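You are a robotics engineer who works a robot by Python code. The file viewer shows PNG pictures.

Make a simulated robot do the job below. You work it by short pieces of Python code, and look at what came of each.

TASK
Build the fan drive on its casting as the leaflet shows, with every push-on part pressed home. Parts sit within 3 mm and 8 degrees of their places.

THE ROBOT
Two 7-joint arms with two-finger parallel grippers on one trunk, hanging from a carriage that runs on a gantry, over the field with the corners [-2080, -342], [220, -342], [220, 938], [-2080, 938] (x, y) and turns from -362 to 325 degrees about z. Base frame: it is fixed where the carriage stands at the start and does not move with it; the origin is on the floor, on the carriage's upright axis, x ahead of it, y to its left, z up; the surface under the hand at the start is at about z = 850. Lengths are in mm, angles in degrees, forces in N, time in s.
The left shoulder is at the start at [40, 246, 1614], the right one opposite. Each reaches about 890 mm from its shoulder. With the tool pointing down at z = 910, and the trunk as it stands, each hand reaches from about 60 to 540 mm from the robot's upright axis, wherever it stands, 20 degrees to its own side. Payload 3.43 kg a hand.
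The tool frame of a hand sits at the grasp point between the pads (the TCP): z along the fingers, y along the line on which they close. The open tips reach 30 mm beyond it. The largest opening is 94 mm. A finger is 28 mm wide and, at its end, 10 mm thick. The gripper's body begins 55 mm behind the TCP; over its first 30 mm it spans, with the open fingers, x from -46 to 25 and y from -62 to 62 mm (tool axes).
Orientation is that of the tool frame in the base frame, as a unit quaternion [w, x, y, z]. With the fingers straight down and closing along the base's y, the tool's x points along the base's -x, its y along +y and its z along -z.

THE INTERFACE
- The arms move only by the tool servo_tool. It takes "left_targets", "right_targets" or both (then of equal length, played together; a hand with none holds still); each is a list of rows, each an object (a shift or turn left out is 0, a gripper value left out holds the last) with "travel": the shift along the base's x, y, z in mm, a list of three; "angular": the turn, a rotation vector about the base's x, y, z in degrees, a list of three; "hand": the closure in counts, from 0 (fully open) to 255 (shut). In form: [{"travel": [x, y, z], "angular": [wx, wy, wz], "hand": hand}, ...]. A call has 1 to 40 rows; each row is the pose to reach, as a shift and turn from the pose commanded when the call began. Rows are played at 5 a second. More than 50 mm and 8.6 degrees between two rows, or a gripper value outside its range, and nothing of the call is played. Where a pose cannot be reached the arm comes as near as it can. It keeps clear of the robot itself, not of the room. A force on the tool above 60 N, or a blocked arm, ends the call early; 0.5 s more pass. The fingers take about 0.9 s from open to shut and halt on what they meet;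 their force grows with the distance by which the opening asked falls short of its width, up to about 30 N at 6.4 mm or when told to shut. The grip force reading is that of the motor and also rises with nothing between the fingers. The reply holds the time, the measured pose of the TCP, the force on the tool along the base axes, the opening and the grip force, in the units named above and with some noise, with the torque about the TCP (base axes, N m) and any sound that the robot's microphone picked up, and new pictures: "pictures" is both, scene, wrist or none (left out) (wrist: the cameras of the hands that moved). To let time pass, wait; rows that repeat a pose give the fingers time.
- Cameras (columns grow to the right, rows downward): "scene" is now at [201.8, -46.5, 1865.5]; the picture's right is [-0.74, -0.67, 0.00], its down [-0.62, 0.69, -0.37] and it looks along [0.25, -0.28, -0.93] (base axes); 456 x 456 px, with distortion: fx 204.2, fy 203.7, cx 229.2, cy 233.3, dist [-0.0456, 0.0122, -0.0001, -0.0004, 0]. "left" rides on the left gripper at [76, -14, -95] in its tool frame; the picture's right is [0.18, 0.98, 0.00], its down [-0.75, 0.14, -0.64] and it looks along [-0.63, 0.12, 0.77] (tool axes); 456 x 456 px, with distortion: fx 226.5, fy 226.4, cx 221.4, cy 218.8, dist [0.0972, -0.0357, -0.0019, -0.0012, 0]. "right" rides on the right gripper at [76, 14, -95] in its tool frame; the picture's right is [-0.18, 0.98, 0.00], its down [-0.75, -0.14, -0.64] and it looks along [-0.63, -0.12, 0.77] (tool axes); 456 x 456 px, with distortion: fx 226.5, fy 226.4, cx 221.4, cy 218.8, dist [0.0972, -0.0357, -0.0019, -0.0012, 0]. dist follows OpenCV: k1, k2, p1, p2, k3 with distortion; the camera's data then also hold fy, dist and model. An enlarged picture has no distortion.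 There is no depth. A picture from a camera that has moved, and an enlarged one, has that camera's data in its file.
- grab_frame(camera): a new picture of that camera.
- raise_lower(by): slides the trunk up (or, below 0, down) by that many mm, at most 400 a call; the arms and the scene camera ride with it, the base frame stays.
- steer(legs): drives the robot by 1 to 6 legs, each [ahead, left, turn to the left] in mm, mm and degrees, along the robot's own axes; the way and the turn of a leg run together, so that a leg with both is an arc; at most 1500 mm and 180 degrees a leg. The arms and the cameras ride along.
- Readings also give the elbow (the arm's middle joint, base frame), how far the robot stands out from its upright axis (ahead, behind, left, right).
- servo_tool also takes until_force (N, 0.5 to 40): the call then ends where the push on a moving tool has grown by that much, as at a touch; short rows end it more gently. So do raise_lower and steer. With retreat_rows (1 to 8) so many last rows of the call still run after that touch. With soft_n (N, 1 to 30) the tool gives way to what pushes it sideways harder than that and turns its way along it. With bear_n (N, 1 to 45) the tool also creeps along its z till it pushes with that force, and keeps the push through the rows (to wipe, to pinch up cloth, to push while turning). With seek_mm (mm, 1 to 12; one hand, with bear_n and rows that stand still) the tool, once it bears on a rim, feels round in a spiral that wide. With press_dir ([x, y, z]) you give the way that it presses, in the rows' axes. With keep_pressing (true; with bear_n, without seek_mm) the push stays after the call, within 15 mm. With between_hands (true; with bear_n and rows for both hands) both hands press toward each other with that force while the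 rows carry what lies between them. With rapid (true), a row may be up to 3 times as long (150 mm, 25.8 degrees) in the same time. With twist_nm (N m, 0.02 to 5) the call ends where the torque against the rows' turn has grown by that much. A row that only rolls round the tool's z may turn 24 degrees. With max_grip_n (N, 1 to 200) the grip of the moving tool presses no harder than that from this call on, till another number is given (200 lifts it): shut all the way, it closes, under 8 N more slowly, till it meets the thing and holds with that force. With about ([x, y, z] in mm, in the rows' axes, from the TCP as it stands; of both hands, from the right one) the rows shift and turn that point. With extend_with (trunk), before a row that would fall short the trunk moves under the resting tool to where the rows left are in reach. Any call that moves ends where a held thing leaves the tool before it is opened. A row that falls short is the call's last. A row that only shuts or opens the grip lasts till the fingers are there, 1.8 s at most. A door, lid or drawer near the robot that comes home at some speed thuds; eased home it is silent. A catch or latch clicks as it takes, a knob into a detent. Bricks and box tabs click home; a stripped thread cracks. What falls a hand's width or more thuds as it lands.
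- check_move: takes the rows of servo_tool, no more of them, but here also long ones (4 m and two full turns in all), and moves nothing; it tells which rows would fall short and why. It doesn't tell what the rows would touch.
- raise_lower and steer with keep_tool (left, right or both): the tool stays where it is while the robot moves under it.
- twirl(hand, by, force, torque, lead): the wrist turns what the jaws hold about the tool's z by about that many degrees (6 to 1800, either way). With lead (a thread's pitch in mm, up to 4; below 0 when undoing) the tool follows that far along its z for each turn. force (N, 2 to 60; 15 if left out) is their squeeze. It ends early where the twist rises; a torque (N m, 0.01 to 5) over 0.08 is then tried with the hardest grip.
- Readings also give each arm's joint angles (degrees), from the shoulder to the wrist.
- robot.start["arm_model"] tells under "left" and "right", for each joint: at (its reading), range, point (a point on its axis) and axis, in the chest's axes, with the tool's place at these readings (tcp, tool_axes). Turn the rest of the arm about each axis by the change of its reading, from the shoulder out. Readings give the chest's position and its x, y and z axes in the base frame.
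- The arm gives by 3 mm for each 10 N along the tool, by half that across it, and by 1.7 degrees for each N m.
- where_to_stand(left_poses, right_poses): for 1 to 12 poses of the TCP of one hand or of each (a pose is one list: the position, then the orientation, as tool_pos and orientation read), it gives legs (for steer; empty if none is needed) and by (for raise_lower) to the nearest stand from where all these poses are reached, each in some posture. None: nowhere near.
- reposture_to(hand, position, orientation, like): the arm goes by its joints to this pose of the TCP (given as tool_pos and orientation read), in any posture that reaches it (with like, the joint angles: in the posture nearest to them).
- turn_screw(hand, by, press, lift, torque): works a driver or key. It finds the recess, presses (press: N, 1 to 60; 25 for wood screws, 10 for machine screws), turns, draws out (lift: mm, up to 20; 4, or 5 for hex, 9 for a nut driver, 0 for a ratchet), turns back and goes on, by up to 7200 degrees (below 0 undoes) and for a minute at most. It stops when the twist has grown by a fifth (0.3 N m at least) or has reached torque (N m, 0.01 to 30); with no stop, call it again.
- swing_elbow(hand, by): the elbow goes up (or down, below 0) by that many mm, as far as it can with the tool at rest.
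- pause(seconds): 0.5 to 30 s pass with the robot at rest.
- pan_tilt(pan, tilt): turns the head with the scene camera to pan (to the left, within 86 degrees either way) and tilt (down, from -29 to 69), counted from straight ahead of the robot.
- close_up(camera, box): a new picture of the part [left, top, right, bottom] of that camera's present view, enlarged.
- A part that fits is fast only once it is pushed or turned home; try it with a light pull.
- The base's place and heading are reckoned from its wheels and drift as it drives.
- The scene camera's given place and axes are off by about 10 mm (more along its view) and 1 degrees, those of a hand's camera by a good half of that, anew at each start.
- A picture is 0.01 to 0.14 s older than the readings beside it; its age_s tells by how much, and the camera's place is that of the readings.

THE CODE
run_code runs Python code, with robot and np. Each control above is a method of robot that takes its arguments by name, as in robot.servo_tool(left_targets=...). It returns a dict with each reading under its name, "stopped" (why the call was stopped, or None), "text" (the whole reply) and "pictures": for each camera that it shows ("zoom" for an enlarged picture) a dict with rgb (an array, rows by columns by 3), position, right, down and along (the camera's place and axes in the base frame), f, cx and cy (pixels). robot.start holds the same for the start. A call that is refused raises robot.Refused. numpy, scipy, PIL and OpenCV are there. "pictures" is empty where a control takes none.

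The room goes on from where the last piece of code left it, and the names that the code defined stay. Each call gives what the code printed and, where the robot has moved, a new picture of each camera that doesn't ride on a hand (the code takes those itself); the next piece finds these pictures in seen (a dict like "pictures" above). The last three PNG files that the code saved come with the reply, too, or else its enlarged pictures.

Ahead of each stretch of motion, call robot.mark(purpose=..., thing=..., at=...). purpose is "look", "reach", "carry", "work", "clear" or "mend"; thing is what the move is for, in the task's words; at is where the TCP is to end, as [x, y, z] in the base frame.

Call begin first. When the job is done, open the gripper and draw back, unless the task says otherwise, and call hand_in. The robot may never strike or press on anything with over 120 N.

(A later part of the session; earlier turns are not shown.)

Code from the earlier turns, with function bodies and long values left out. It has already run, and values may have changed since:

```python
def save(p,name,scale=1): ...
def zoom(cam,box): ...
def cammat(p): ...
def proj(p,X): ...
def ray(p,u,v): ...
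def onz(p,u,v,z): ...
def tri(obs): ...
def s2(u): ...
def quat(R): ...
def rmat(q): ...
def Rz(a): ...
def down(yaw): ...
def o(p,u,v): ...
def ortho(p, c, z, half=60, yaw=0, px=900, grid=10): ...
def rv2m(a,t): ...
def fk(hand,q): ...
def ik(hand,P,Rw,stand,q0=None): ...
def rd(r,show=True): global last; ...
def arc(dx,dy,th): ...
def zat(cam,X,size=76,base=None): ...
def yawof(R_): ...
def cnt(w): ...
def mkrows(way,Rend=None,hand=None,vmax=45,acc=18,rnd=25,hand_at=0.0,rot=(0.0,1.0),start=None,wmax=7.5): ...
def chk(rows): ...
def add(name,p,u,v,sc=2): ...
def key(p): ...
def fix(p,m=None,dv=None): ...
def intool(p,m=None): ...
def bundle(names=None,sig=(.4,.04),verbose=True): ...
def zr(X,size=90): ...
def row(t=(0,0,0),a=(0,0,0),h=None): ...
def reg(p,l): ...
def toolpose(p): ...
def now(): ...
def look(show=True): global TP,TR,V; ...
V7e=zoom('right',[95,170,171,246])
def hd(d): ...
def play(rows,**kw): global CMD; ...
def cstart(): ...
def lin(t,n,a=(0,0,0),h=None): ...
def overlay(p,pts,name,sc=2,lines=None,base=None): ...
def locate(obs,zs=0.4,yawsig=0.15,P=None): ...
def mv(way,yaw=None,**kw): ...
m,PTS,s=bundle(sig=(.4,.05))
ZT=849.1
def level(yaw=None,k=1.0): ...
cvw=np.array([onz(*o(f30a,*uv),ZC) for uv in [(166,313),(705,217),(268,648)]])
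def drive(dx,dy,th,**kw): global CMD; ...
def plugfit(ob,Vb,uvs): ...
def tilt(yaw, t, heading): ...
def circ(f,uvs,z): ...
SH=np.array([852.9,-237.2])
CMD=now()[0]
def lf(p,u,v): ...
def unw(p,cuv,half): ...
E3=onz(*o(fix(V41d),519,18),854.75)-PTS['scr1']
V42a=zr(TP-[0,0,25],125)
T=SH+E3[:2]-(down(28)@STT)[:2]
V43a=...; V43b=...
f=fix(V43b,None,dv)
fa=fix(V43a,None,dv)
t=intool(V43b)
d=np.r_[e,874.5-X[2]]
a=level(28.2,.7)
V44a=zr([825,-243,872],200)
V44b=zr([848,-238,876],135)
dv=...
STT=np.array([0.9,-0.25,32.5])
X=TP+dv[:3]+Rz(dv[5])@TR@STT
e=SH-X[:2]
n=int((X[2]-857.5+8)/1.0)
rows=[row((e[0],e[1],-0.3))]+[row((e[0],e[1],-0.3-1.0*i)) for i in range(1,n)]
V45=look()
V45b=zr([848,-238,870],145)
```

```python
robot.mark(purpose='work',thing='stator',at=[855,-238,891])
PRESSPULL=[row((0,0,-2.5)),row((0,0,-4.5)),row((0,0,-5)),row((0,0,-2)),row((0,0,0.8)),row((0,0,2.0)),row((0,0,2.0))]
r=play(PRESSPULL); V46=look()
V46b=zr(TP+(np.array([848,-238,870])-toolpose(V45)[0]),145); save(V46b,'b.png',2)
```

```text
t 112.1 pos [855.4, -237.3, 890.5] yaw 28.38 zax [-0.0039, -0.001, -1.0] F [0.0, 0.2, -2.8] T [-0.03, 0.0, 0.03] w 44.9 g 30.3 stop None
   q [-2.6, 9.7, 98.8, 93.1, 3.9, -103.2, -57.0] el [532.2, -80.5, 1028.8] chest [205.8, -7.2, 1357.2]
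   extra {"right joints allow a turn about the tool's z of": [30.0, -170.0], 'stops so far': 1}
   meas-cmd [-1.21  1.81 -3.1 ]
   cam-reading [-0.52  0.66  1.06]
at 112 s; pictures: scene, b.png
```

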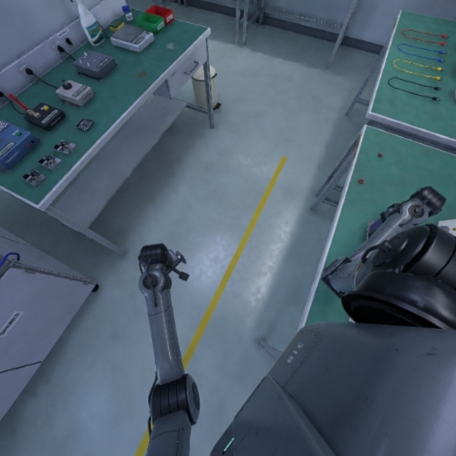

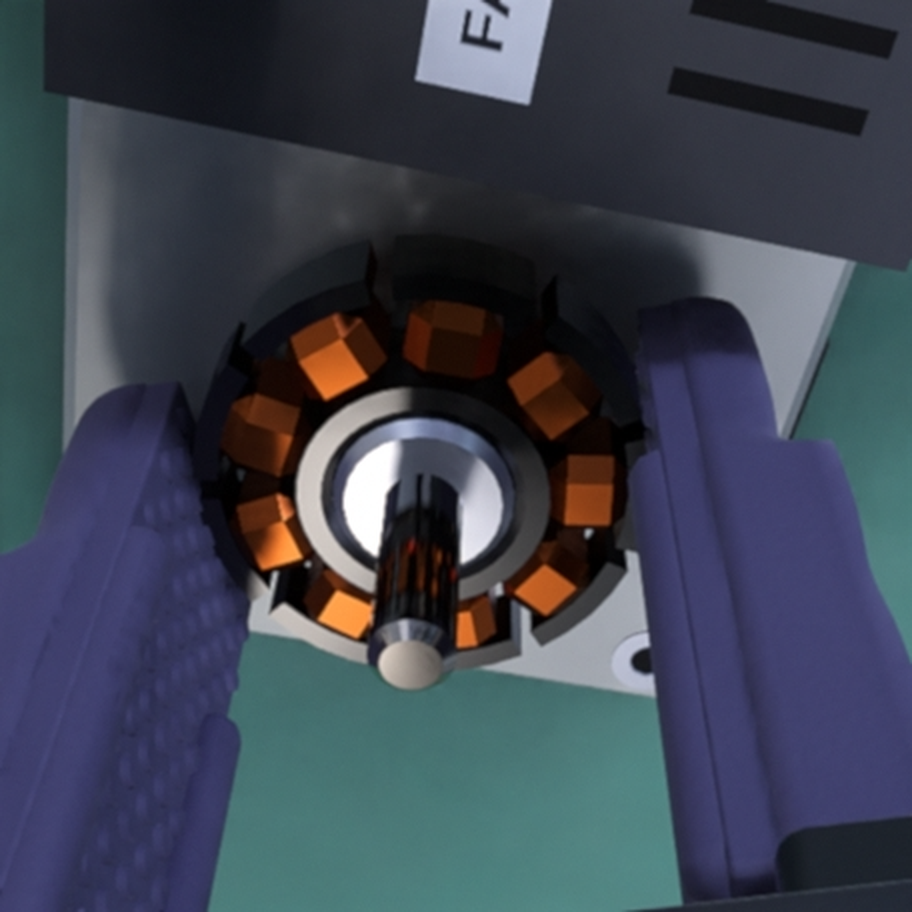

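```python
robot.mark(purpose='clear',thing='stator',at=[855,-238,935])
r=play([row((0,0,-1.8),h=cnt(53))])
robot.mark(purpose='reach',thing='bearing',at=[1066,-124,881])
rows=mv([[CMD[0],CMD[1],945],[1066.5,-124.5,935],[1066.5,-124.5,897]],28,hand=cnt(38),hand_at=.4,acc=14,rnd=22); t=chk(rows)
if 'every row' in t:
    r=play(rows); V47=look()
    V47a=zr([1066,-124,855],90); V47b=zr([1267,-179,855],76); save(V47,'a.png',2); save(V47a,'b.png',2)
```

```text
t 113.1 pos [855.9, -237.0, 890.6] yaw 28.24 zax [-0.0029, -0.0049, -1.0] F [0.8, 1.1, 0.2] T [-0.01, -0.02, -0.03] w 53.0 g 0.1 stop None
   q [-2.6, 9.8, 98.9, 92.9, 3.9, -103.0, -57.1] el [532.2, -80.5, 1028.8] chest [206.0, -7.3, 1357.3]
   extra {"right joints allow a turn about the tool's z of": [30.0, -170.0], 'stops so far': 1}
   meas-cmd [-0.71  2.11 -1.2 ]
10 rows: every row is in reach
t 115.6 pos [1065.1, -122.7, 892.4] yaw 28.24 zax [-0.0029, -0.0049, -1.0] F [-0.2, -0.4, -0.1] T [-0.02, 0.0, 0.02] w 37.8 g 0.1 stop None
   q [8.6, 43.2, 77.6, 42.9, 5.5, -86.9, -41.0] el [710.7, -69.7, 1134.1] chest [206.0, -7.2, 1357.3]
   extra {"right joints allow a turn about the tool's z of": [260.0, -190.0], 'stops so far': 1}
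   meas-cmd [-1.4  1.8 -4.6]
   cam-reading [-2.51 -1.36  1.39]
at 116 s; pictures: scene, a.png, b.png
```

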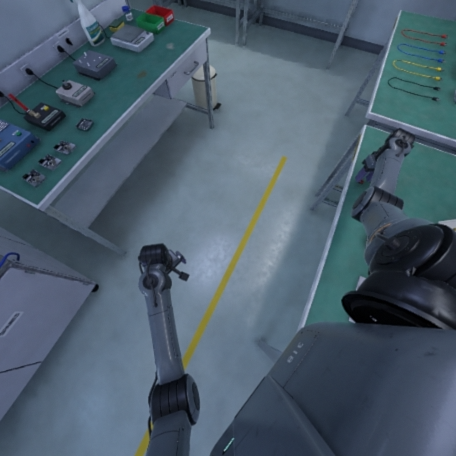

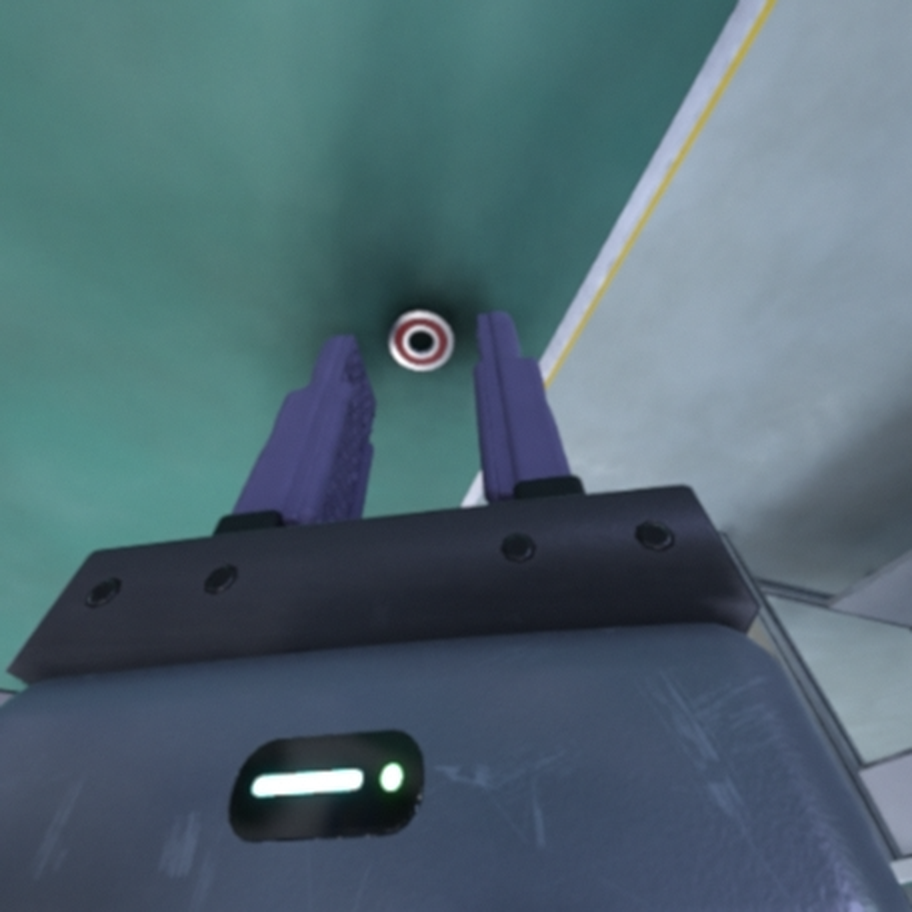

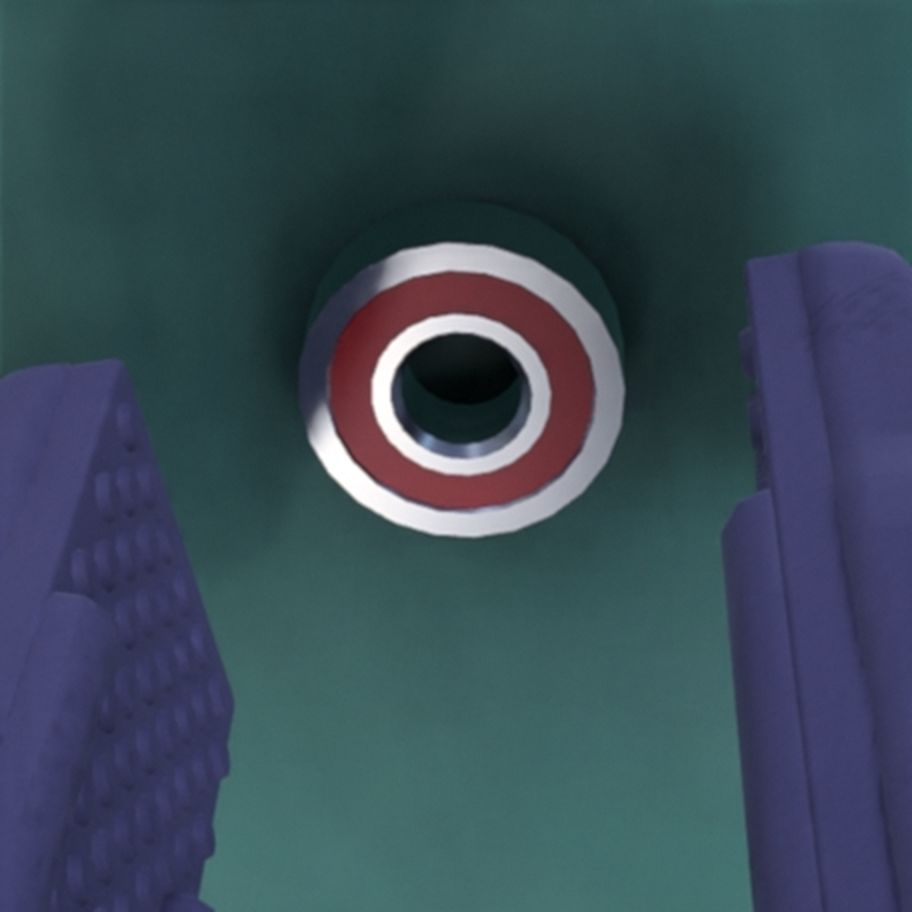

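```python
f=fix(V47a)
uv=[(298,392),(455,242),(625,390),(468,538),(345,285),(580,497),(575,285),(350,497)]
for z in (855,856,857): print(circ(f,uv,z),circ(f,[(370,395),(458,313),(552,394),(465,477)],z))
c=circ(f,uv,856.1)[0]
d=np.array([c[0],c[1],881.8])-TP; a=level(28,.7); print(d,a)
assert np.linalg.norm(d[:2])<6
r=play([row(d*[.6,.6,.25],a*.6),row(d*[1,1,.55],a),row(d*[1,1,.8],a),row(d*[1,1,.93],a),row(d,a)],until_force=3)
r=play([row(h=255)]); V48=look()
V48a=zr(TP-[0,0,27],90); save(V48a,'b.png',2)
```

```text
(array([1061.92, -124.73,  855.  ]), 22.05, 0.07) (array([1061.93, -124.8 ,  855.  ]), 12.23, 0.0)
(array([1061.39, -124.85,  856.  ]), 21.89, 0.07) (array([1061.4 , -124.91,  856.  ]), 12.14, 0.0)
(array([1060.86, -124.96,  857.  ]), 21.73, 0.07) (array([1060.86, -125.03,  857.  ]), 12.06, 0.0)
[ -3.76  -2.16 -10.6 ] [ 0.19 -0.12 -0.24]
t 116.7 pos [1061.3, -125.2, 885.0] yaw 27.77 zax [-0.001, -0.0044, -1.0] F [0.0, 0.6, 0.8] T [-0.05, -0.01, 0.0] w 37.8 g 0.0 stop None
   q [8.4, 43.0, 78.1, 41.9, 5.6, -85.6, -40.9] el [707.1, -70.5, 1133.9] chest [206.0, -7.3, 1357.3]
   extra {"right joints allow a turn about the tool's z of": [260.0, -180.0], 'stops so far': 1}
   meas-cmd [-1.44  1.46 -1.4 ]
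t 117.7 pos [1061.2, -125.1, 885.0] yaw 27.77 zax [-0.001, -0.0044, -1.0] F [0.6, 0.4, 0.6] T [0.03, -0.01, -0.02] w 20.5 g 30.1 stop None
   q [8.4, 43.0, 78.1, 41.9, 5.6, -85.6, -40.9] el [707.1, -70.5, 1133.9] chest [206.0, -7.3, 1357.3]
   extra {'left_mean force': [0.05, 0.15, 0.06], 'right_mean force': [0.07, -0.28, -0.17], "right joints allow a turn about the tool's z of": [260.0, -180.0], 'stops so far': 1}
   meas-cmd [-1.54  1.56 -1.4 ]
   cam-reading [-1.15 -1.18  1.  ]
at 118 s; pictures: scene, b.png
```

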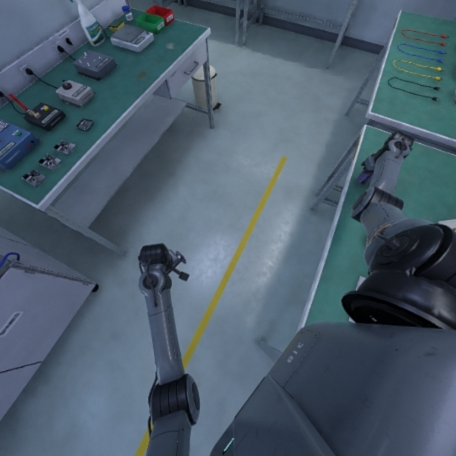

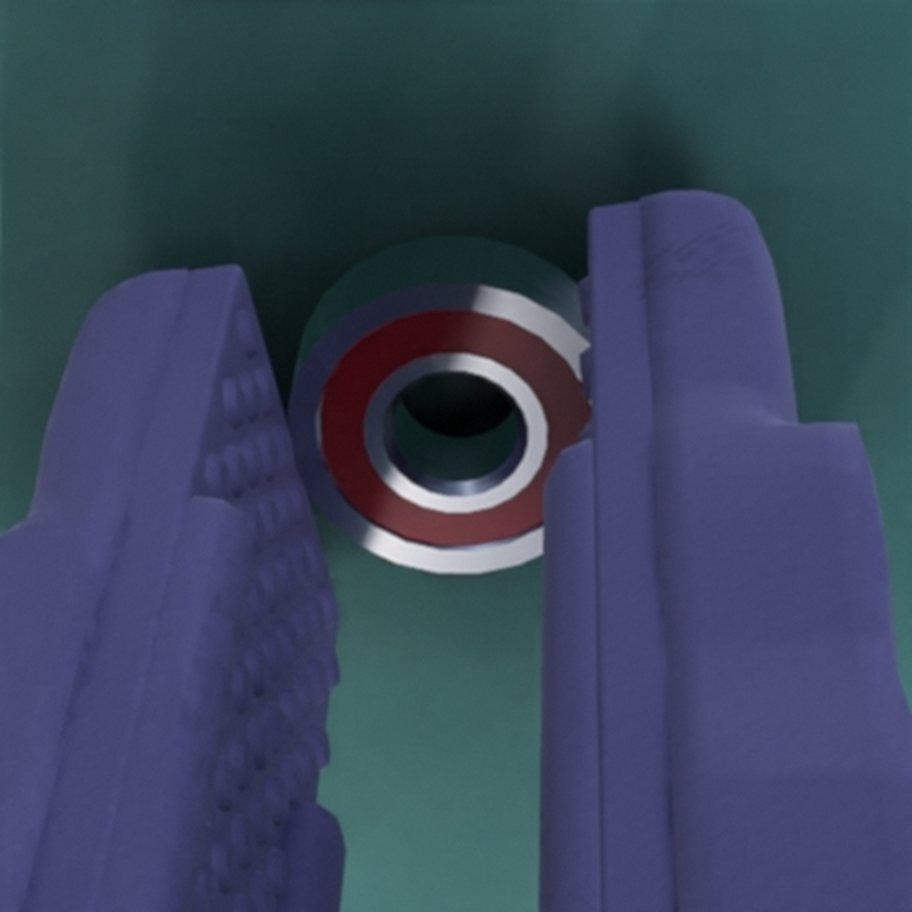

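```python
t=intool(V48a)
uv=[(286,430),(330,332),(440,283),(520,292),(585,340),(312,505),(380,560),(460,575),(540,555)]
for z in (28,29,30,31): print(circ(t,uv,z),circ(t,[(361,433),(452,352),(549,432),(459,515)],z),circ(t,[(320,300),(380,250),(450,236),(520,248),(575,285)],z+7))
```

```text
(array([ 0.52,  0.13, 28.  ]), 21.91, 0.14) (array([ 0.53,  0.14, 28.  ]), 12.21, 0.0) (array([ 0.48, -0.02, 35.  ]), 21.4, 0.03)
(array([-0.07, -0.02, 29.  ]), 22.08, 0.14) (array([-0.06, -0.02, 29.  ]), 12.31, 0.0) (array([-0.09, -0.17, 36.  ]), 21.56, 0.03)
(array([-0.66, -0.18, 30.  ]), 22.25, 0.14) (array([-0.65, -0.17, 30.  ]), 12.4, 0.0) (array([-0.65, -0.32, 37.  ]), 21.72, 0.03)
(array([-1.25, -0.34, 31.  ]), 22.42, 0.14) (array([-1.24, -0.33, 31.  ]), 12.5, 0.0) (array([-1.21, -0.48, 38.  ]), 21.87, 0.03)
at 118 s; pictures: none, as the robot has not moved
```

```python
BT=np.array([0.05,0.0,35.8])
SHB=SH+[2.2,-1.4]   # shaft in the present base frame
robot.mark(purpose='carry',thing='bearing',at=[float(SHB[0]),float(SHB[1]),907])
rows=mv([[CMD[0]-8,CMD[1]-4,945],[SHB[0]+0.5,SHB[1]-1.0,941]],28,acc=11,rnd=30); t=chk(rows)
if 'every row' in t:
    r=play(rows); V49=look()
    V49b=zr([842,-238,885],140); V49c=zr(TP-[0,0,33],76); save(V49b,'a.png',2); save(V49c,'b.png',2)
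```

```text
10 rows: every row is in reach
t 120.2 pos [857.1, -237.7, 938.5] yaw 27.77 zax [0.001, 0.0044, -1.0] F [-0.1, -0.4, -0.2] T [-0.01, 0.0, 0.03] w 20.5 g 30.0 stop None
   q [-2.7, 11.6, 99.8, 98.4, 2.4, -110.4, -55.9] el [543.4, -84.6, 1034.2] chest [205.9, -7.2, 1357.3]
   extra {"right joints allow a turn about the tool's z of": [20.0, -150.0], 'stops so far': 1}
   meas-cmd [ 1.5  1.9 -2.5]
   cam-reading [-2.66 -2.    0.61]
at 120 s; pictures: scene, a.png, b.png
```

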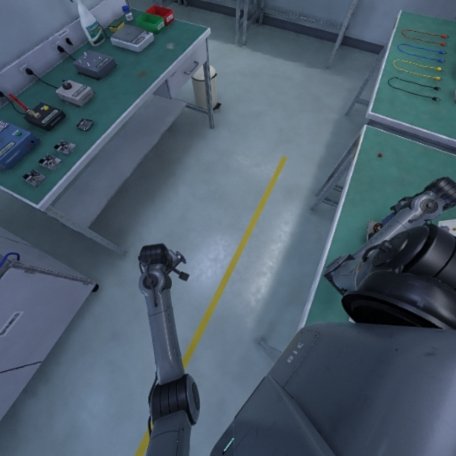

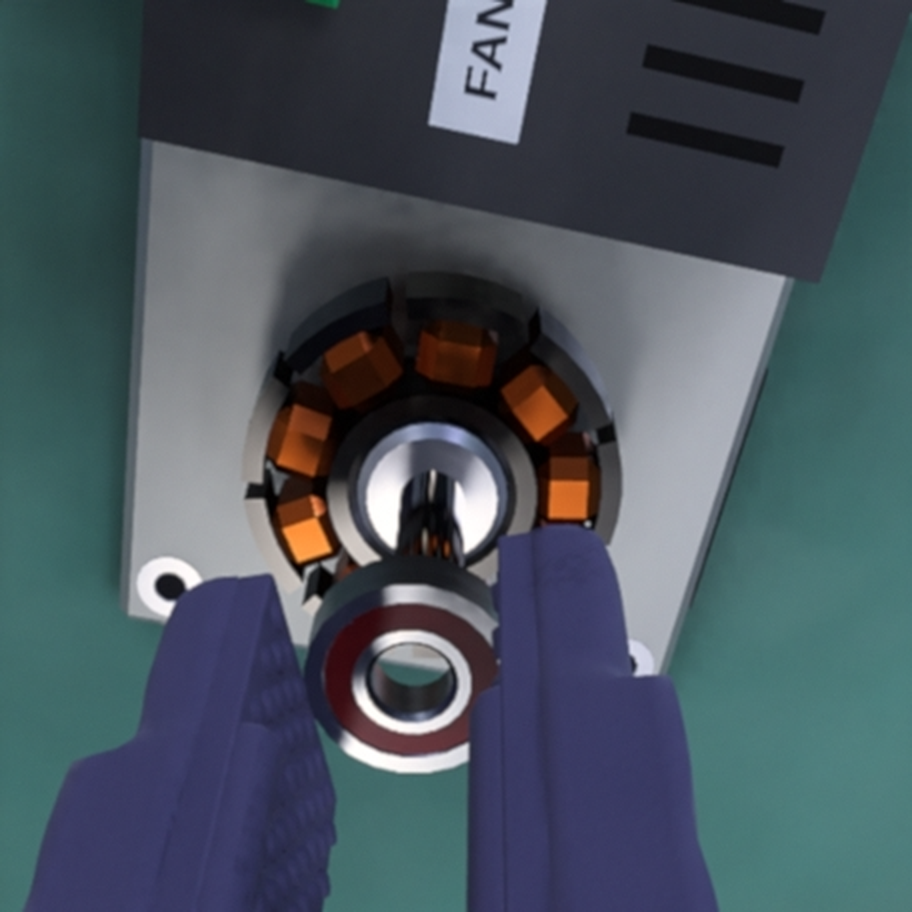

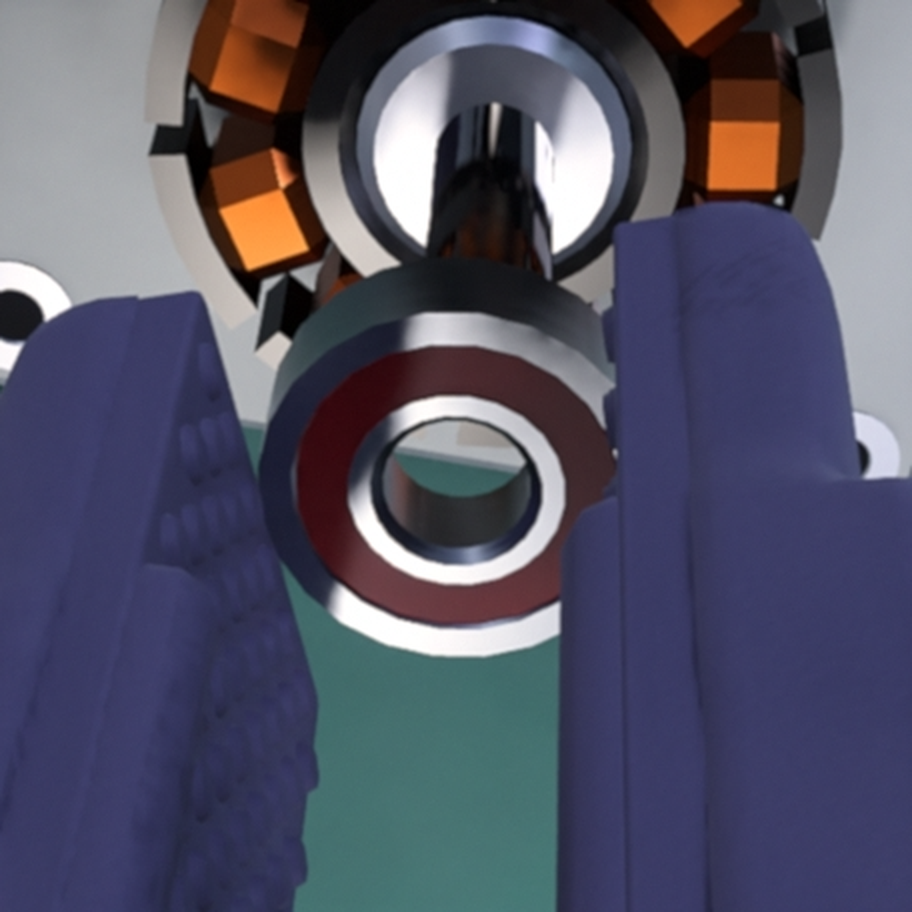

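```python
dv=locate([('L3',V49b,519,144),('L4',V49b,428,125),('CV4',V49b,139,138),('CV3',V49b,821,283),('scr2',V49b,170,587),('VA',V49b,626,133),('VB',V49b,780,168)],zs=1.5,yawsig=1.5)
print('boss',circ(fix(V49c,None,dv),[(373,160),(490,44),(613,158),(405,240),(585,232),(405,80),(580,78)],870.8))
t=intool(V49c); c=circ(t,[(345,490),(453,395),(567,489),(460,586)],28.8); print(c,circ(t,[(383,460),(410,483),(460,496),(505,484),(530,462)],35.2))
X=TP+dv[:3]+Rz(dv[5])@TR@BT; e=SH-X[:2]; print(X,e)
assert np.linalg.norm(e)<5
d=np.r_[e,897.8-X[2]]; a=level(None,.7)
r=play([row(d*[.7,.7,.15],a*.6),row(d*[1,1,.5],a),row(d*[1,1,.8],a),row(d,a)],until_force=2.5); V50=look()
V50b=zr([842,-238,885],140); V50c=zr(TP-[0,0,33],76); save(V50b,'a.png',2); save(V50c,'b.png',2)
```

```text
view shift [-2.06 -0.25 -0.57  0.36] -> tool [ 855.04 -237.95  937.93] res [-0.6  1.5  0.3  1.1 -0.6 -1.2  0.1 -1.2  0.3 -0.5  0.1  0.3  0.4 -0.2
 -0.4  0.2]
boss (array([ 853.16, -237.26,  870.8 ]), 15.87, 0.12)
(array([ 0.01,  0.04, 28.8 ]), 12.22, 0.02) (array([ 0.94, -0.04, 35.2 ]), 9.99, 0.01)
[ 855.03 -237.82  902.13] [-2.13  0.62]
t 121.3 pos [852.2, -237.1, 934.1] yaw 27.66 zax [-0.0005, 0.0019, -1.0] F [0.2, -0.5, -1.2] T [0.03, 0.02, -0.02] w 20.5 g 29.9 stop None
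   q [-2.5, 10.9, 99.9, 98.8, 2.4, -110.1, -56.0] el [542.8, -83.4, 1034.5] chest [206.0, -7.3, 1357.3]
   extra {"right joints allow a turn about the tool's z of": [20.0, -150.0], 'stops so far': 1}
   meas-cmd [-1.27  1.88 -2.57]
   cam-reading [ 0.47 -0.22  1.48]
at 121 s; pictures: scene, a.png, b.png
```

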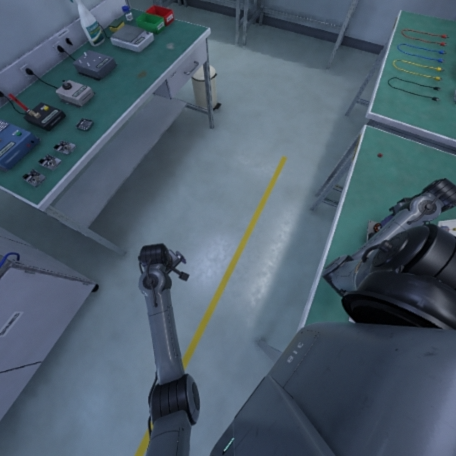

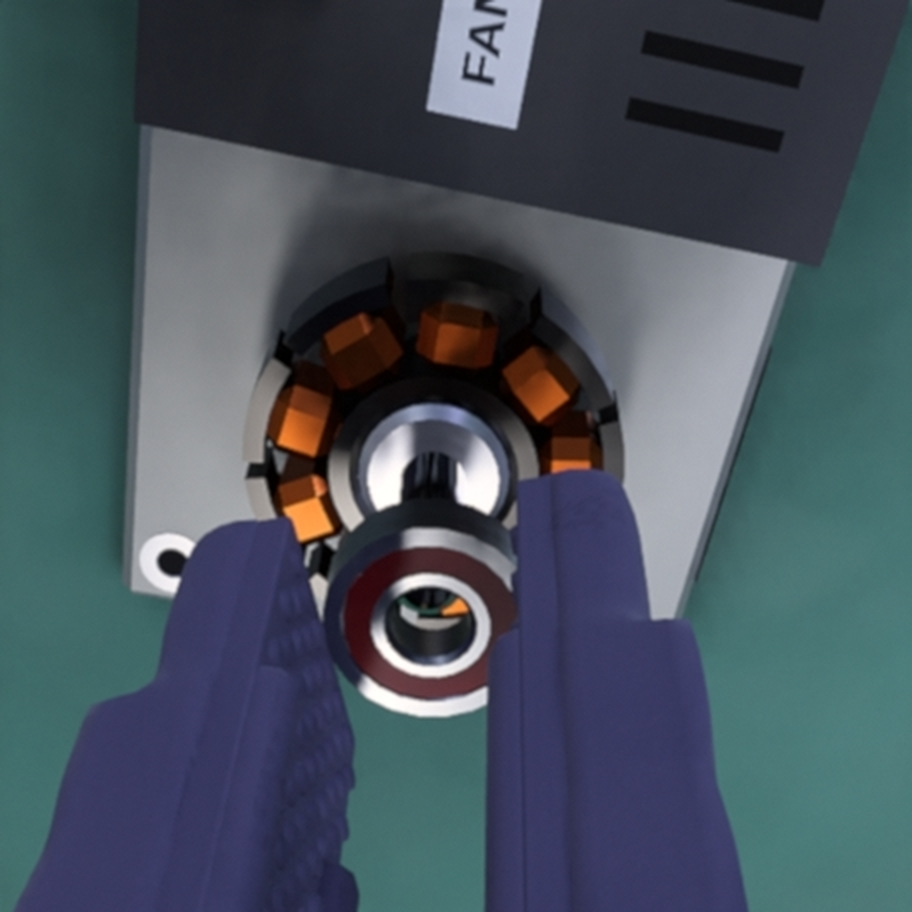

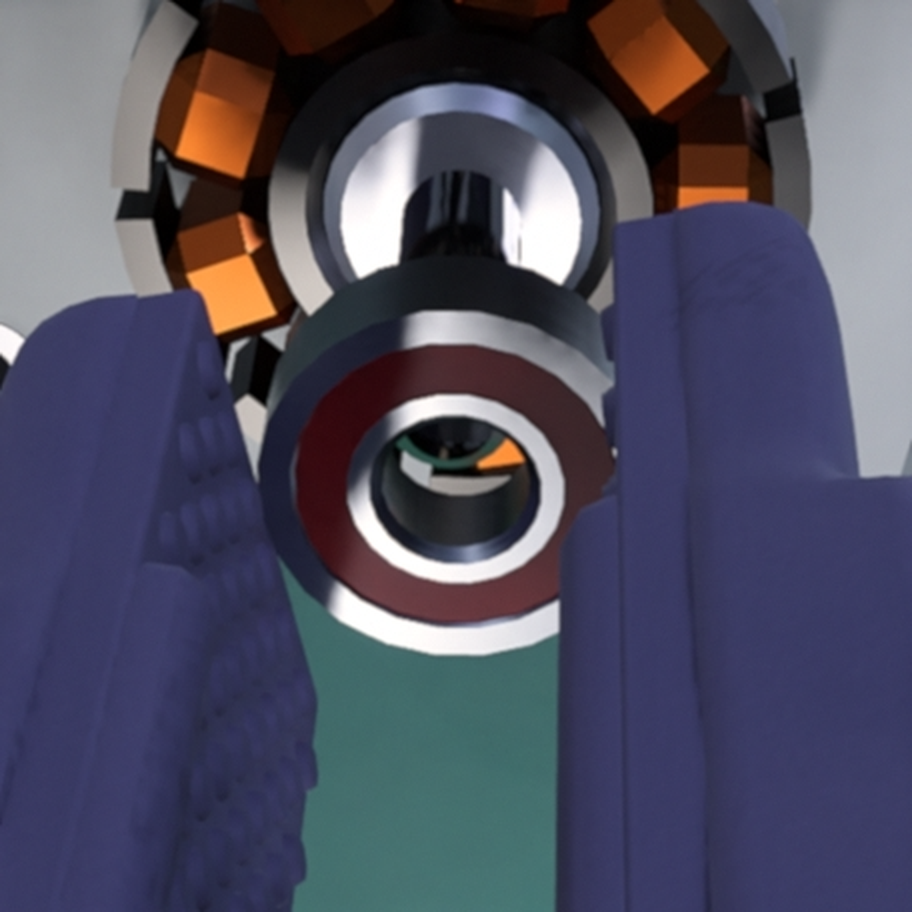

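```python
dv=locate([('L3',V50b,518,129),('L4',V50b,426,110),('CV4',V50b,134,122),('CV3',V50b,822,267),('scr2',V50b,172,563),('VA',V50b,625,118),('VB',V50b,780,153)],zs=1.5,yawsig=1.5)
f=fix(V50c,None,dv)
print('boss',circ(f,[(339,228),(458,110),(583,228),(375,145),(548,145)],870.8))
far=onz(*o(f,450,459),896); tip=far-2.85*Rz(28)[:,0]; print('tip',tip)
X=TP+dv[:3]+Rz(dv[5])@TR@BT; e=(SH+tip[:2])/2-X[:2]; print(X,e)
assert np.linalg.norm(e)<2.5
zs=[-0.2,-0.4]+list(-0.4-0.9*np.arange(1,9))+list(-7.6-2.0*np.arange(1,9))+list(-23.6-1.0*np.arange(1,13))
rows=[row((e[0],e[1],z)) for z in zs]
r=play(rows,until_force=9,soft_n=1.5); V51=look()
V51b=zr([845,-238,875],140); V51c=zr(TP-[0,0,28],76); save(V51b,'a.png',2); save(V51c,'b.png',2)
```

```text
view shift [-0.49  0.38 -0.01  0.54] -> tool [ 851.71 -236.72  934.09] res [-0.9  1.4  0.1  1.  -0.3 -1.2  0.3 -1.2  0.2 -0.4  0.1  0.3  0.6 -0.2
 -0.   0.4]
boss (array([ 853.03, -237.08,  870.8 ]), 15.87, 0.08)
tip [ 852.68 -237.57  896.  ]
[ 851.64 -236.68  898.29] [ 1.15 -0.71]
t 127.2 pos [853.2, -237.9, 908.6] yaw 27.66 zax [-0.0005, 0.0019, -1.0] F [-0.6, 0.9, 0.7] T [0.01, 0.0, -0.01] w 20.5 g 29.7 stop stopped in row 27 (right hand): the force on the tool changed by as much as was asked; the commanded pose now lies on the row's line, as far along as the tool got
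   q [-2.2, 10.0, 100.1, 95.5, 2.3, -105.8, -56.1] el [537.8, -78.2, 1030.1] chest [206.1, -7.2, 1357.2]
   extra {"right joints allow a turn about the tool's z of": [20.0, -160.0], 'stops so far': 1, 'stopped in row 27 (right hand)': "the force on the tool changed by as much as was asked; the commanded pose now lies on the row's line, as far along as the tool got"}
   meas-cmd [-1.41  1.79  0.  ]
   cam-reading [-1.45 -0.96 -0.72]
at 127 s; pictures: scene, a.png, b.png
```

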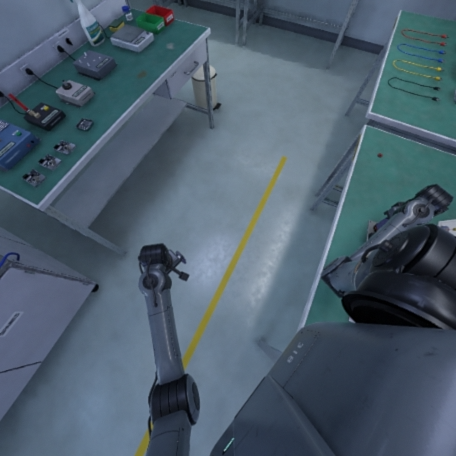

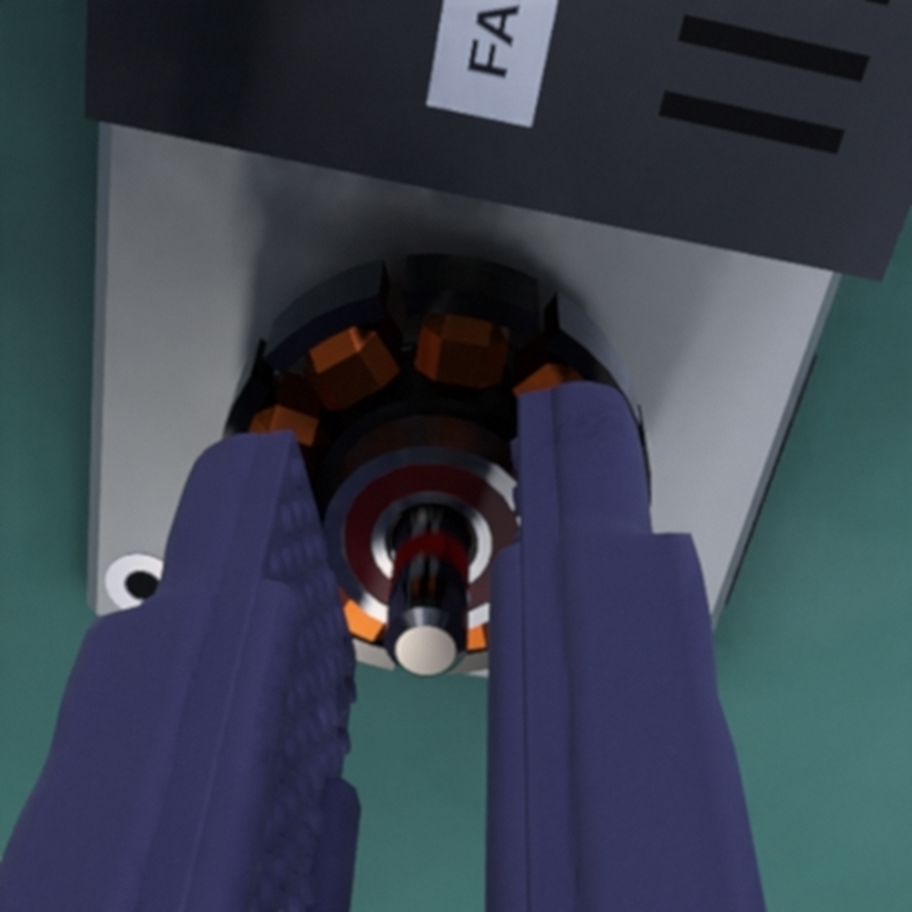

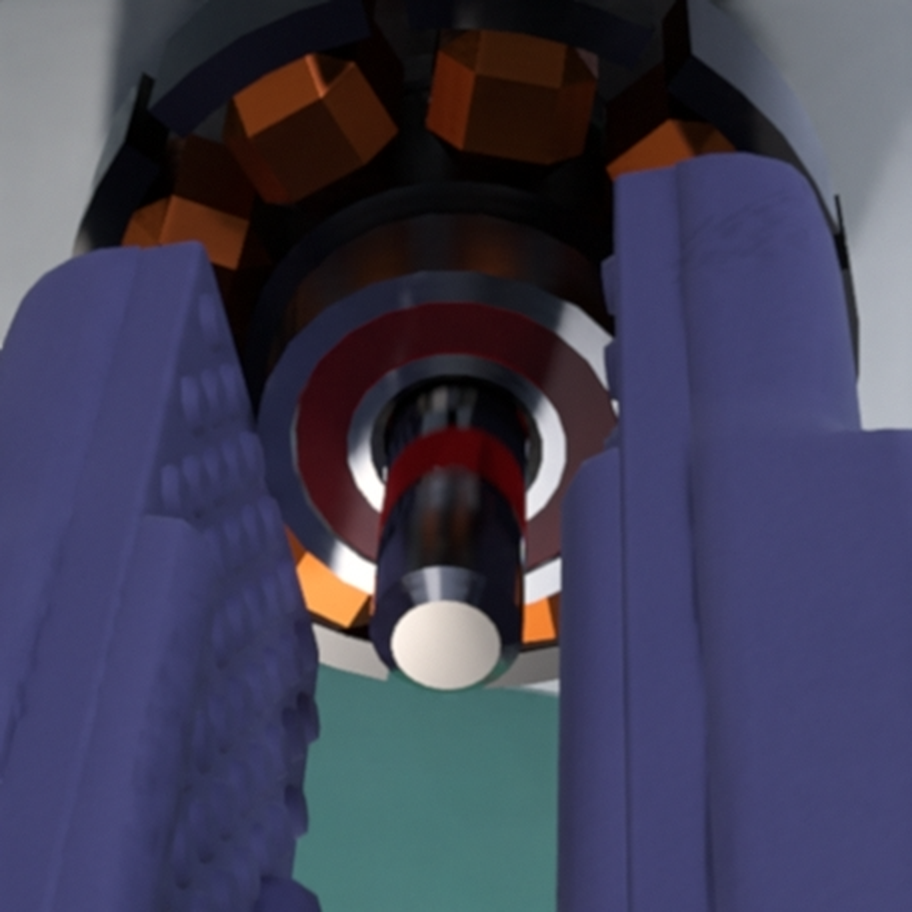

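```python
dv=locate([('L3',V51b,532,127),('L4',V51b,426,105),('CV4',V51b,85,118),('CV3',V51b,882,282),('scr2',V51b,141,585),('VA',V51b,659,116),('VB',V51b,838,154),('shaft',V51b,426,650)],zs=1.5,yawsig=1.5)
f=fix(V51c,None,dv); uv=[(346,447),(380,378),(455,354),(535,380),(567,445),(535,515),(380,513)]
for z in (877,878,879,880): print(circ(f,uv,z))
print(circ(intool(V51c),uv,28.8))
robot.mark(purpose='work',thing='bearing',at=[853,-238,906])
r=play([row((0,0,-2.5)),row((0,0,-4.5)),row((0,0,-6)),row((0,0,-7.5)),row((0,0,-7.5))]); V52=look()
V52b=zr([845,-238,875],140); V52c=zr(TP-[0,0,28],76); save(V52b,'a.png',2); save(V52c,'b.png',2)
```

```text
view shift [-1.    0.45 -1.76  0.69] -> tool [ 852.2  -237.45  906.84] res [-0.5  1.5  0.2  1.3  0.3 -1.5  0.5 -1.6  0.7 -0.4 -0.5 -0.2  0.3  0.1
 -0.9  0.4 -1.2  0.5]
(array([ 853.13, -237.11,  877.  ]), 12.24, 0.06)
(array([ 852.53, -237.25,  878.  ]), 12.15, 0.06)
(array([ 851.93, -237.4 ,  879.  ]), 12.06, 0.06)
(array([ 851.33, -237.54,  880.  ]), 11.96, 0.06)
(array([-0.35, -0.03, 28.8 ]), 12.15, 0.07)
t 128.3 pos [853.7, -238.0, 908.3] yaw 27.66 zax [0.0019, 0.0005, -1.0] F [-3.9, 1.2, 16.2] T [0.06, 0.11, -0.01] w 20.5 g 30.3 stop None
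   q [-2.2, 9.9, 100.1, 95.4, 2.3, -105.6, -56.1] el [534.7, -80.9, 1031.5] chest [206.5, -7.3, 1357.5]
   extra {"right joints allow a turn about the tool's z of": [30.0, -160.0], 'stops so far': 1}
   meas-cmd [-0.91  1.69  7.2 ]
   cam-reading [-1.41 -0.97 -0.72]
at 128 s; pictures: scene, a.png, b.png
```

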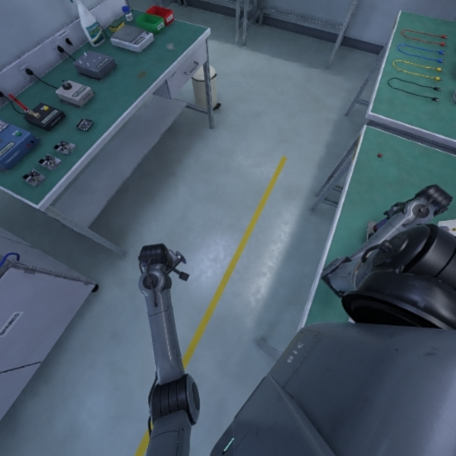

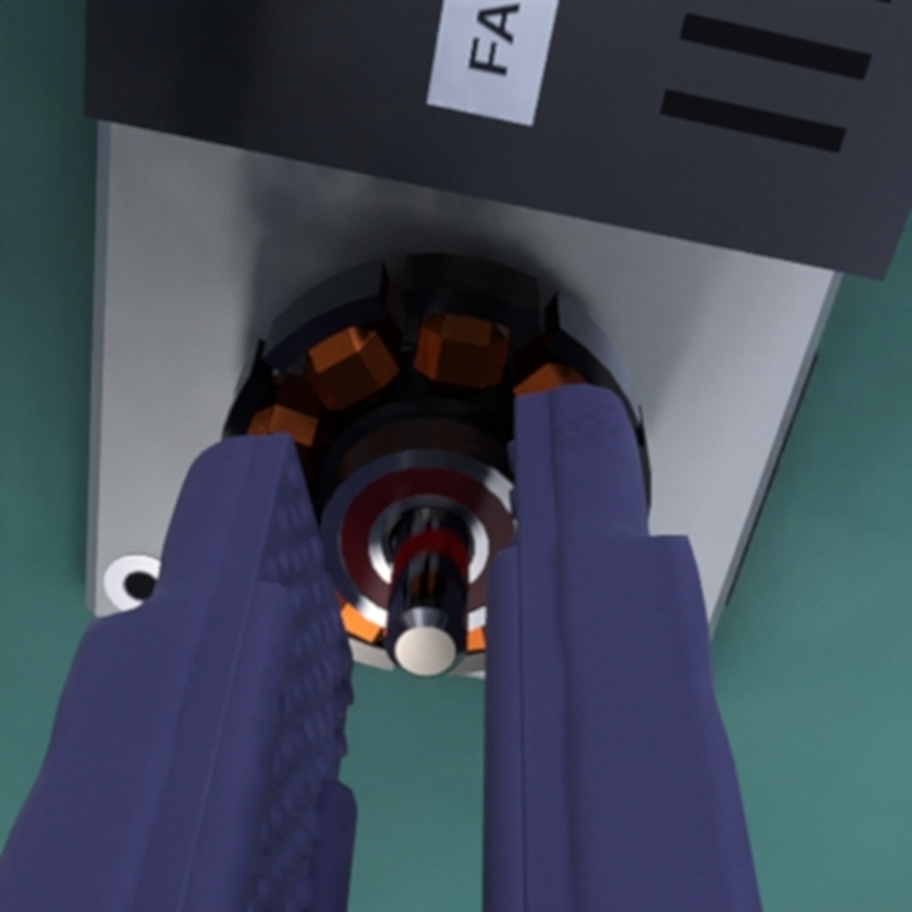

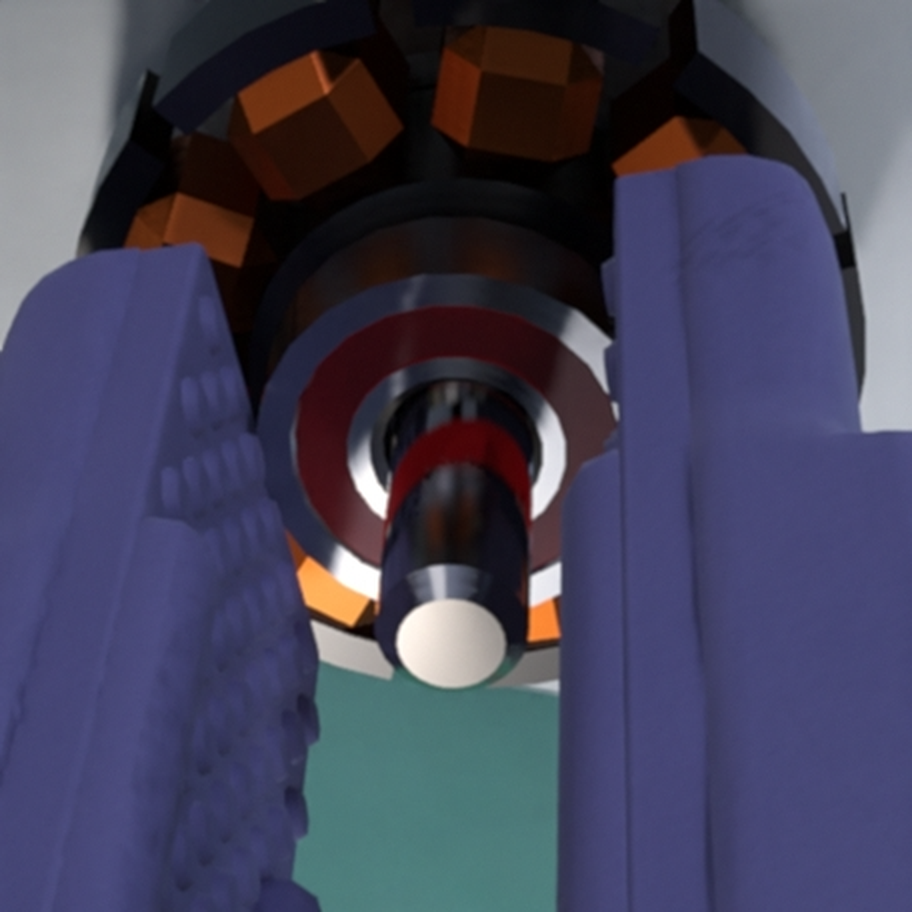

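```python
f=fix(V7e,None,np.array([0.46,0.58,0,0,0.01,0.04])); RC=np.array([844.9,-369.6,869.1])
ha=np.array([hd(onz(*o(f,*uv),869.1)-RC) for uv in [(524,347),(269,384),(248,577)]])%60; print(ha)
turn=(7.3-ha.mean()+30)%60-30; gy=27-turn; print('turn',turn,'grasp yaw',gy)
robot.mark(purpose='clear',thing='bearing',at=[853,-238,940])
r=play([row((0,0,3.5)),row((0,0,7)),row((0,0,7),h=cnt(32))])
rows=mv([[CMD[0],CMD[1],945],[847.5,-371.5,940],[847.5,-371.5,915]],gy,hand=cnt(72),hand_at=.2,rot=(.15,.9),acc=14,rnd=20); t=chk(rows)
if 'every row' in t:
    robot.mark(purpose='reach',thing='rotor',at=[846,-370,888])
    r=play(rows); V53=look()
    V53a=zr([846,-370,866],150); save(V53,'a.png',2); save(V53a,'b.png',2)
```

```text
[37.6  37.86 37.8 ]
turn 29.54468437174755 grasp yaw -2.5446843717475502
t 129.4 pos [853.7, -237.9, 908.4] yaw 27.66 zax [0.0019, 0.0005, -1.0] F [0.6, -0.1, 0.0] T [0.01, 0.02, 0.01] w 32.6 g 0.0 stop None
   q [-2.3, 10.0, 99.9, 95.4, 2.3, -105.7, -56.0] el [534.7, -83.0, 1028.1] chest [206.0, -7.3, 1357.2]
   extra {"right joints allow a turn about the tool's z of": [30.0, -160.0], 'stops so far': 1}
   meas-cmd [-0.91  1.79  0.3 ]
9 rows: every row is in reach
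t 131.6 pos [843.2, -370.8, 914.9] yaw -2.29 zax [0.0081, 0.0058, -1.0] F [0.8, 0.3, -0.4] T [0.01, 0.0, 0.04] w 71.6 g 0.0 stop None
   q [-10.1, 19.4, 113.3, 81.0, 10.5, -102.8, -46.1] el [568.8, -142.1, 1054.6] chest [206.0, -7.3, 1357.3]
   extra {"right joints allow a turn about the tool's z of": [20.0, -190.0], 'stops so far': 1}
   meas-cmd [-4.3  0.7 -0.1]
   cam-reading [ 0.72 -0.3  -1.67]
at 132 s; pictures: scene, a.png, b.png
```

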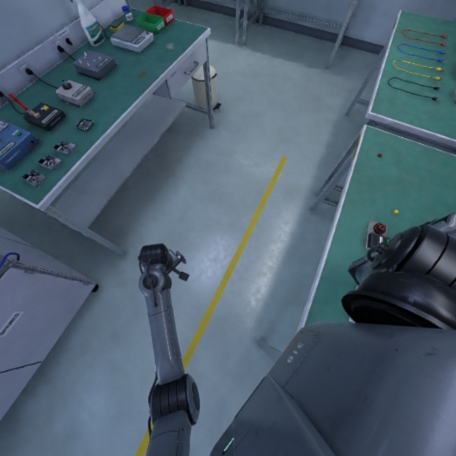

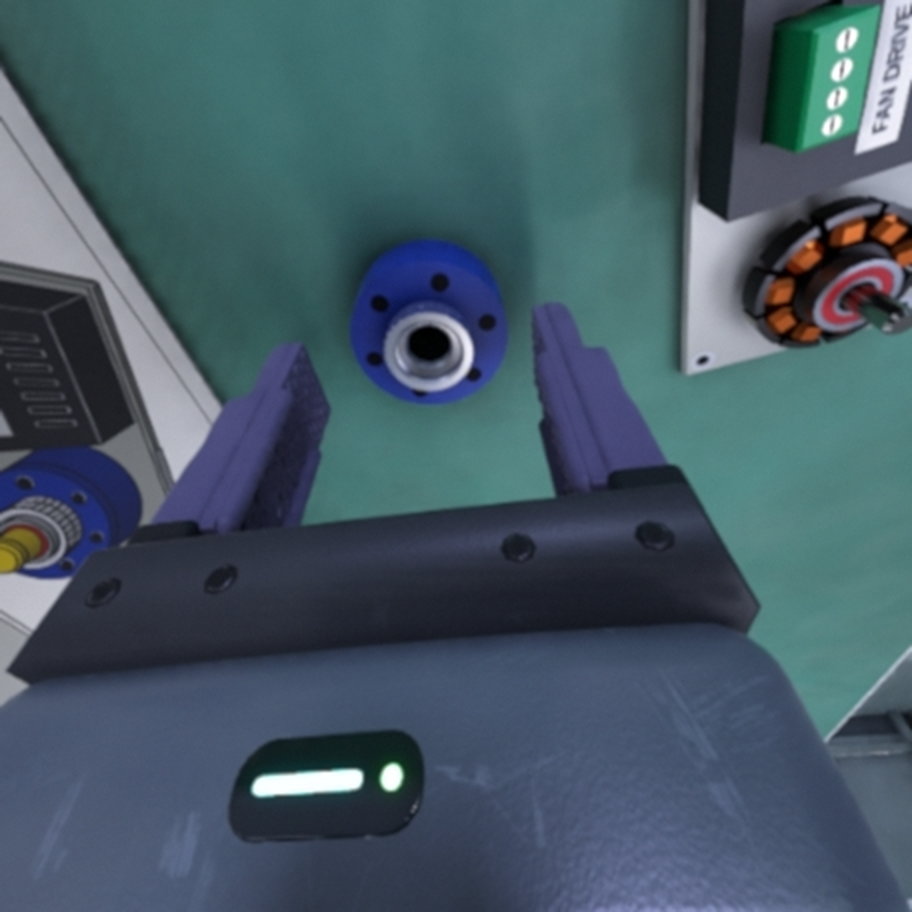

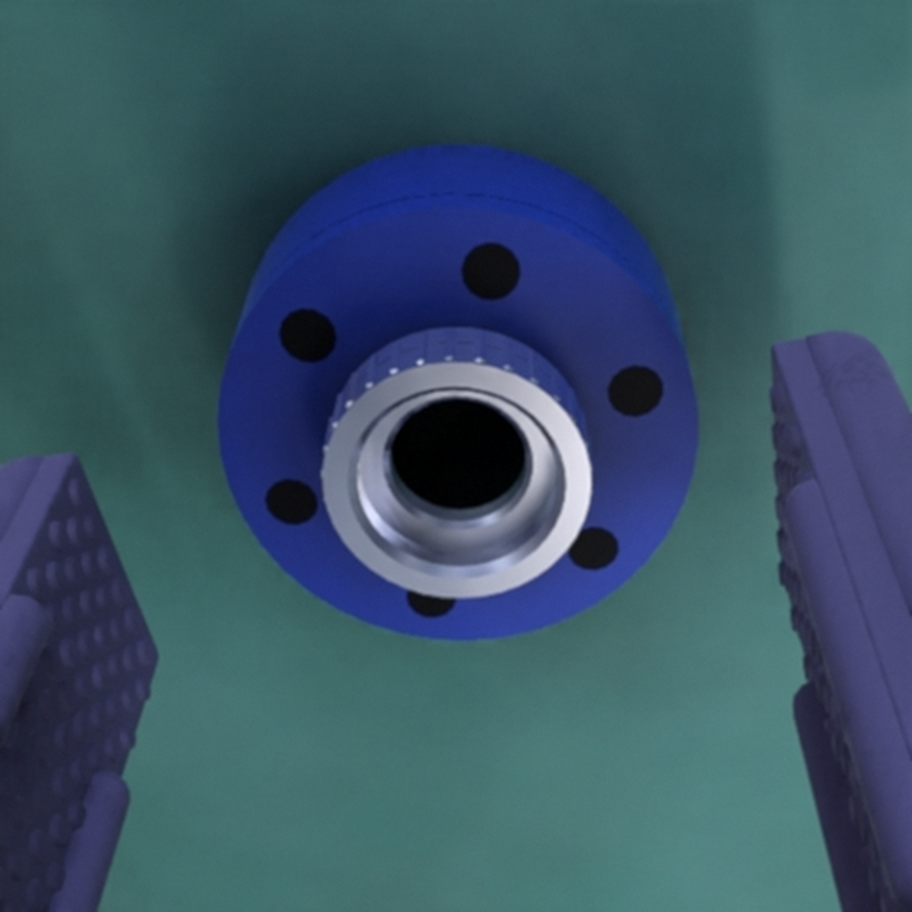

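```python
V53b=zoom('right',[346,85,456,195])
f=fix(V53a); hu=[(491,271),(307,334),(291,501),(594,548),(635,391)]
print('base',circ(f,[(262,265),(320,192),(390,155),(460,144),(540,160),(610,207),(660,272)],ZT))
for z in (868,869,870): print(circ(f,hu,z),circ(f,[(218,420),(260,558),(350,617),(465,640),(580,607),(660,533),(699,420)],z))
c=circ(f,hu,869.1)[0]; print(np.array([hd(onz(*o(f,*uv),869.1)-c) for uv in hu])%60)
d=np.array([c[0]-.5,c[1],886.0])-TP; a=level(None,.8); print(d,a)
assert np.linalg.norm(d[:2])<6
r=play([row(d*[.6,.6,.15],a*.6),row(d*[1,1,.42],a),row(d*[1,1,.72],a),row(d*[1,1,.92],a),row(d,a),row(d,a,255)]); V54=look()
V54a=zr(TP-[0,0,20],150); save(V54a,'b.png',2); save(V53b,'a.png',2)
```

```text
base (array([ 843.91, -369.1 ,  849.1 ]), 54.93, 0.11)
(array([ 845.02, -369.32,  868.  ]), 43.6, 0.05) (array([ 844.87, -369.81,  868.  ]), 56.73, 0.5)
(array([ 844.49, -369.18,  869.  ]), 43.31, 0.05) (array([ 844.34, -369.66,  869.  ]), 56.35, 0.5)
(array([ 843.95, -369.03,  870.  ]), 43.01, 0.04) (array([ 843.81, -369.51,  870.  ]), 55.96, 0.49)
[37.44 37.45 37.47 38.02 37.54]
[  0.73   1.64 -28.9 ] [-0.27  0.37  0.  ]
t 134.0 pos [847.0, -368.1, 883.9] yaw -2.18 zax [-0.002, 0.0, -1.0] F [0.0, -0.3, -0.2] T [0.03, -0.02, -0.02] w 55.3 g 30.0 stop None
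   q [-9.6, 19.3, 112.7, 76.8, 10.4, -98.4, -45.6] el [569.3, -137.9, 1054.9] chest [206.0, -7.3, 1357.3]
   extra {"right joints allow a turn about the tool's z of": [280.0, -200.0], 'stops so far': 1}
   meas-cmd [-1.23  1.76 -2.2 ]
   cam-reading [-0.78 -1.7   1.56]
at 134 s; pictures: scene, b.png, a.png
```

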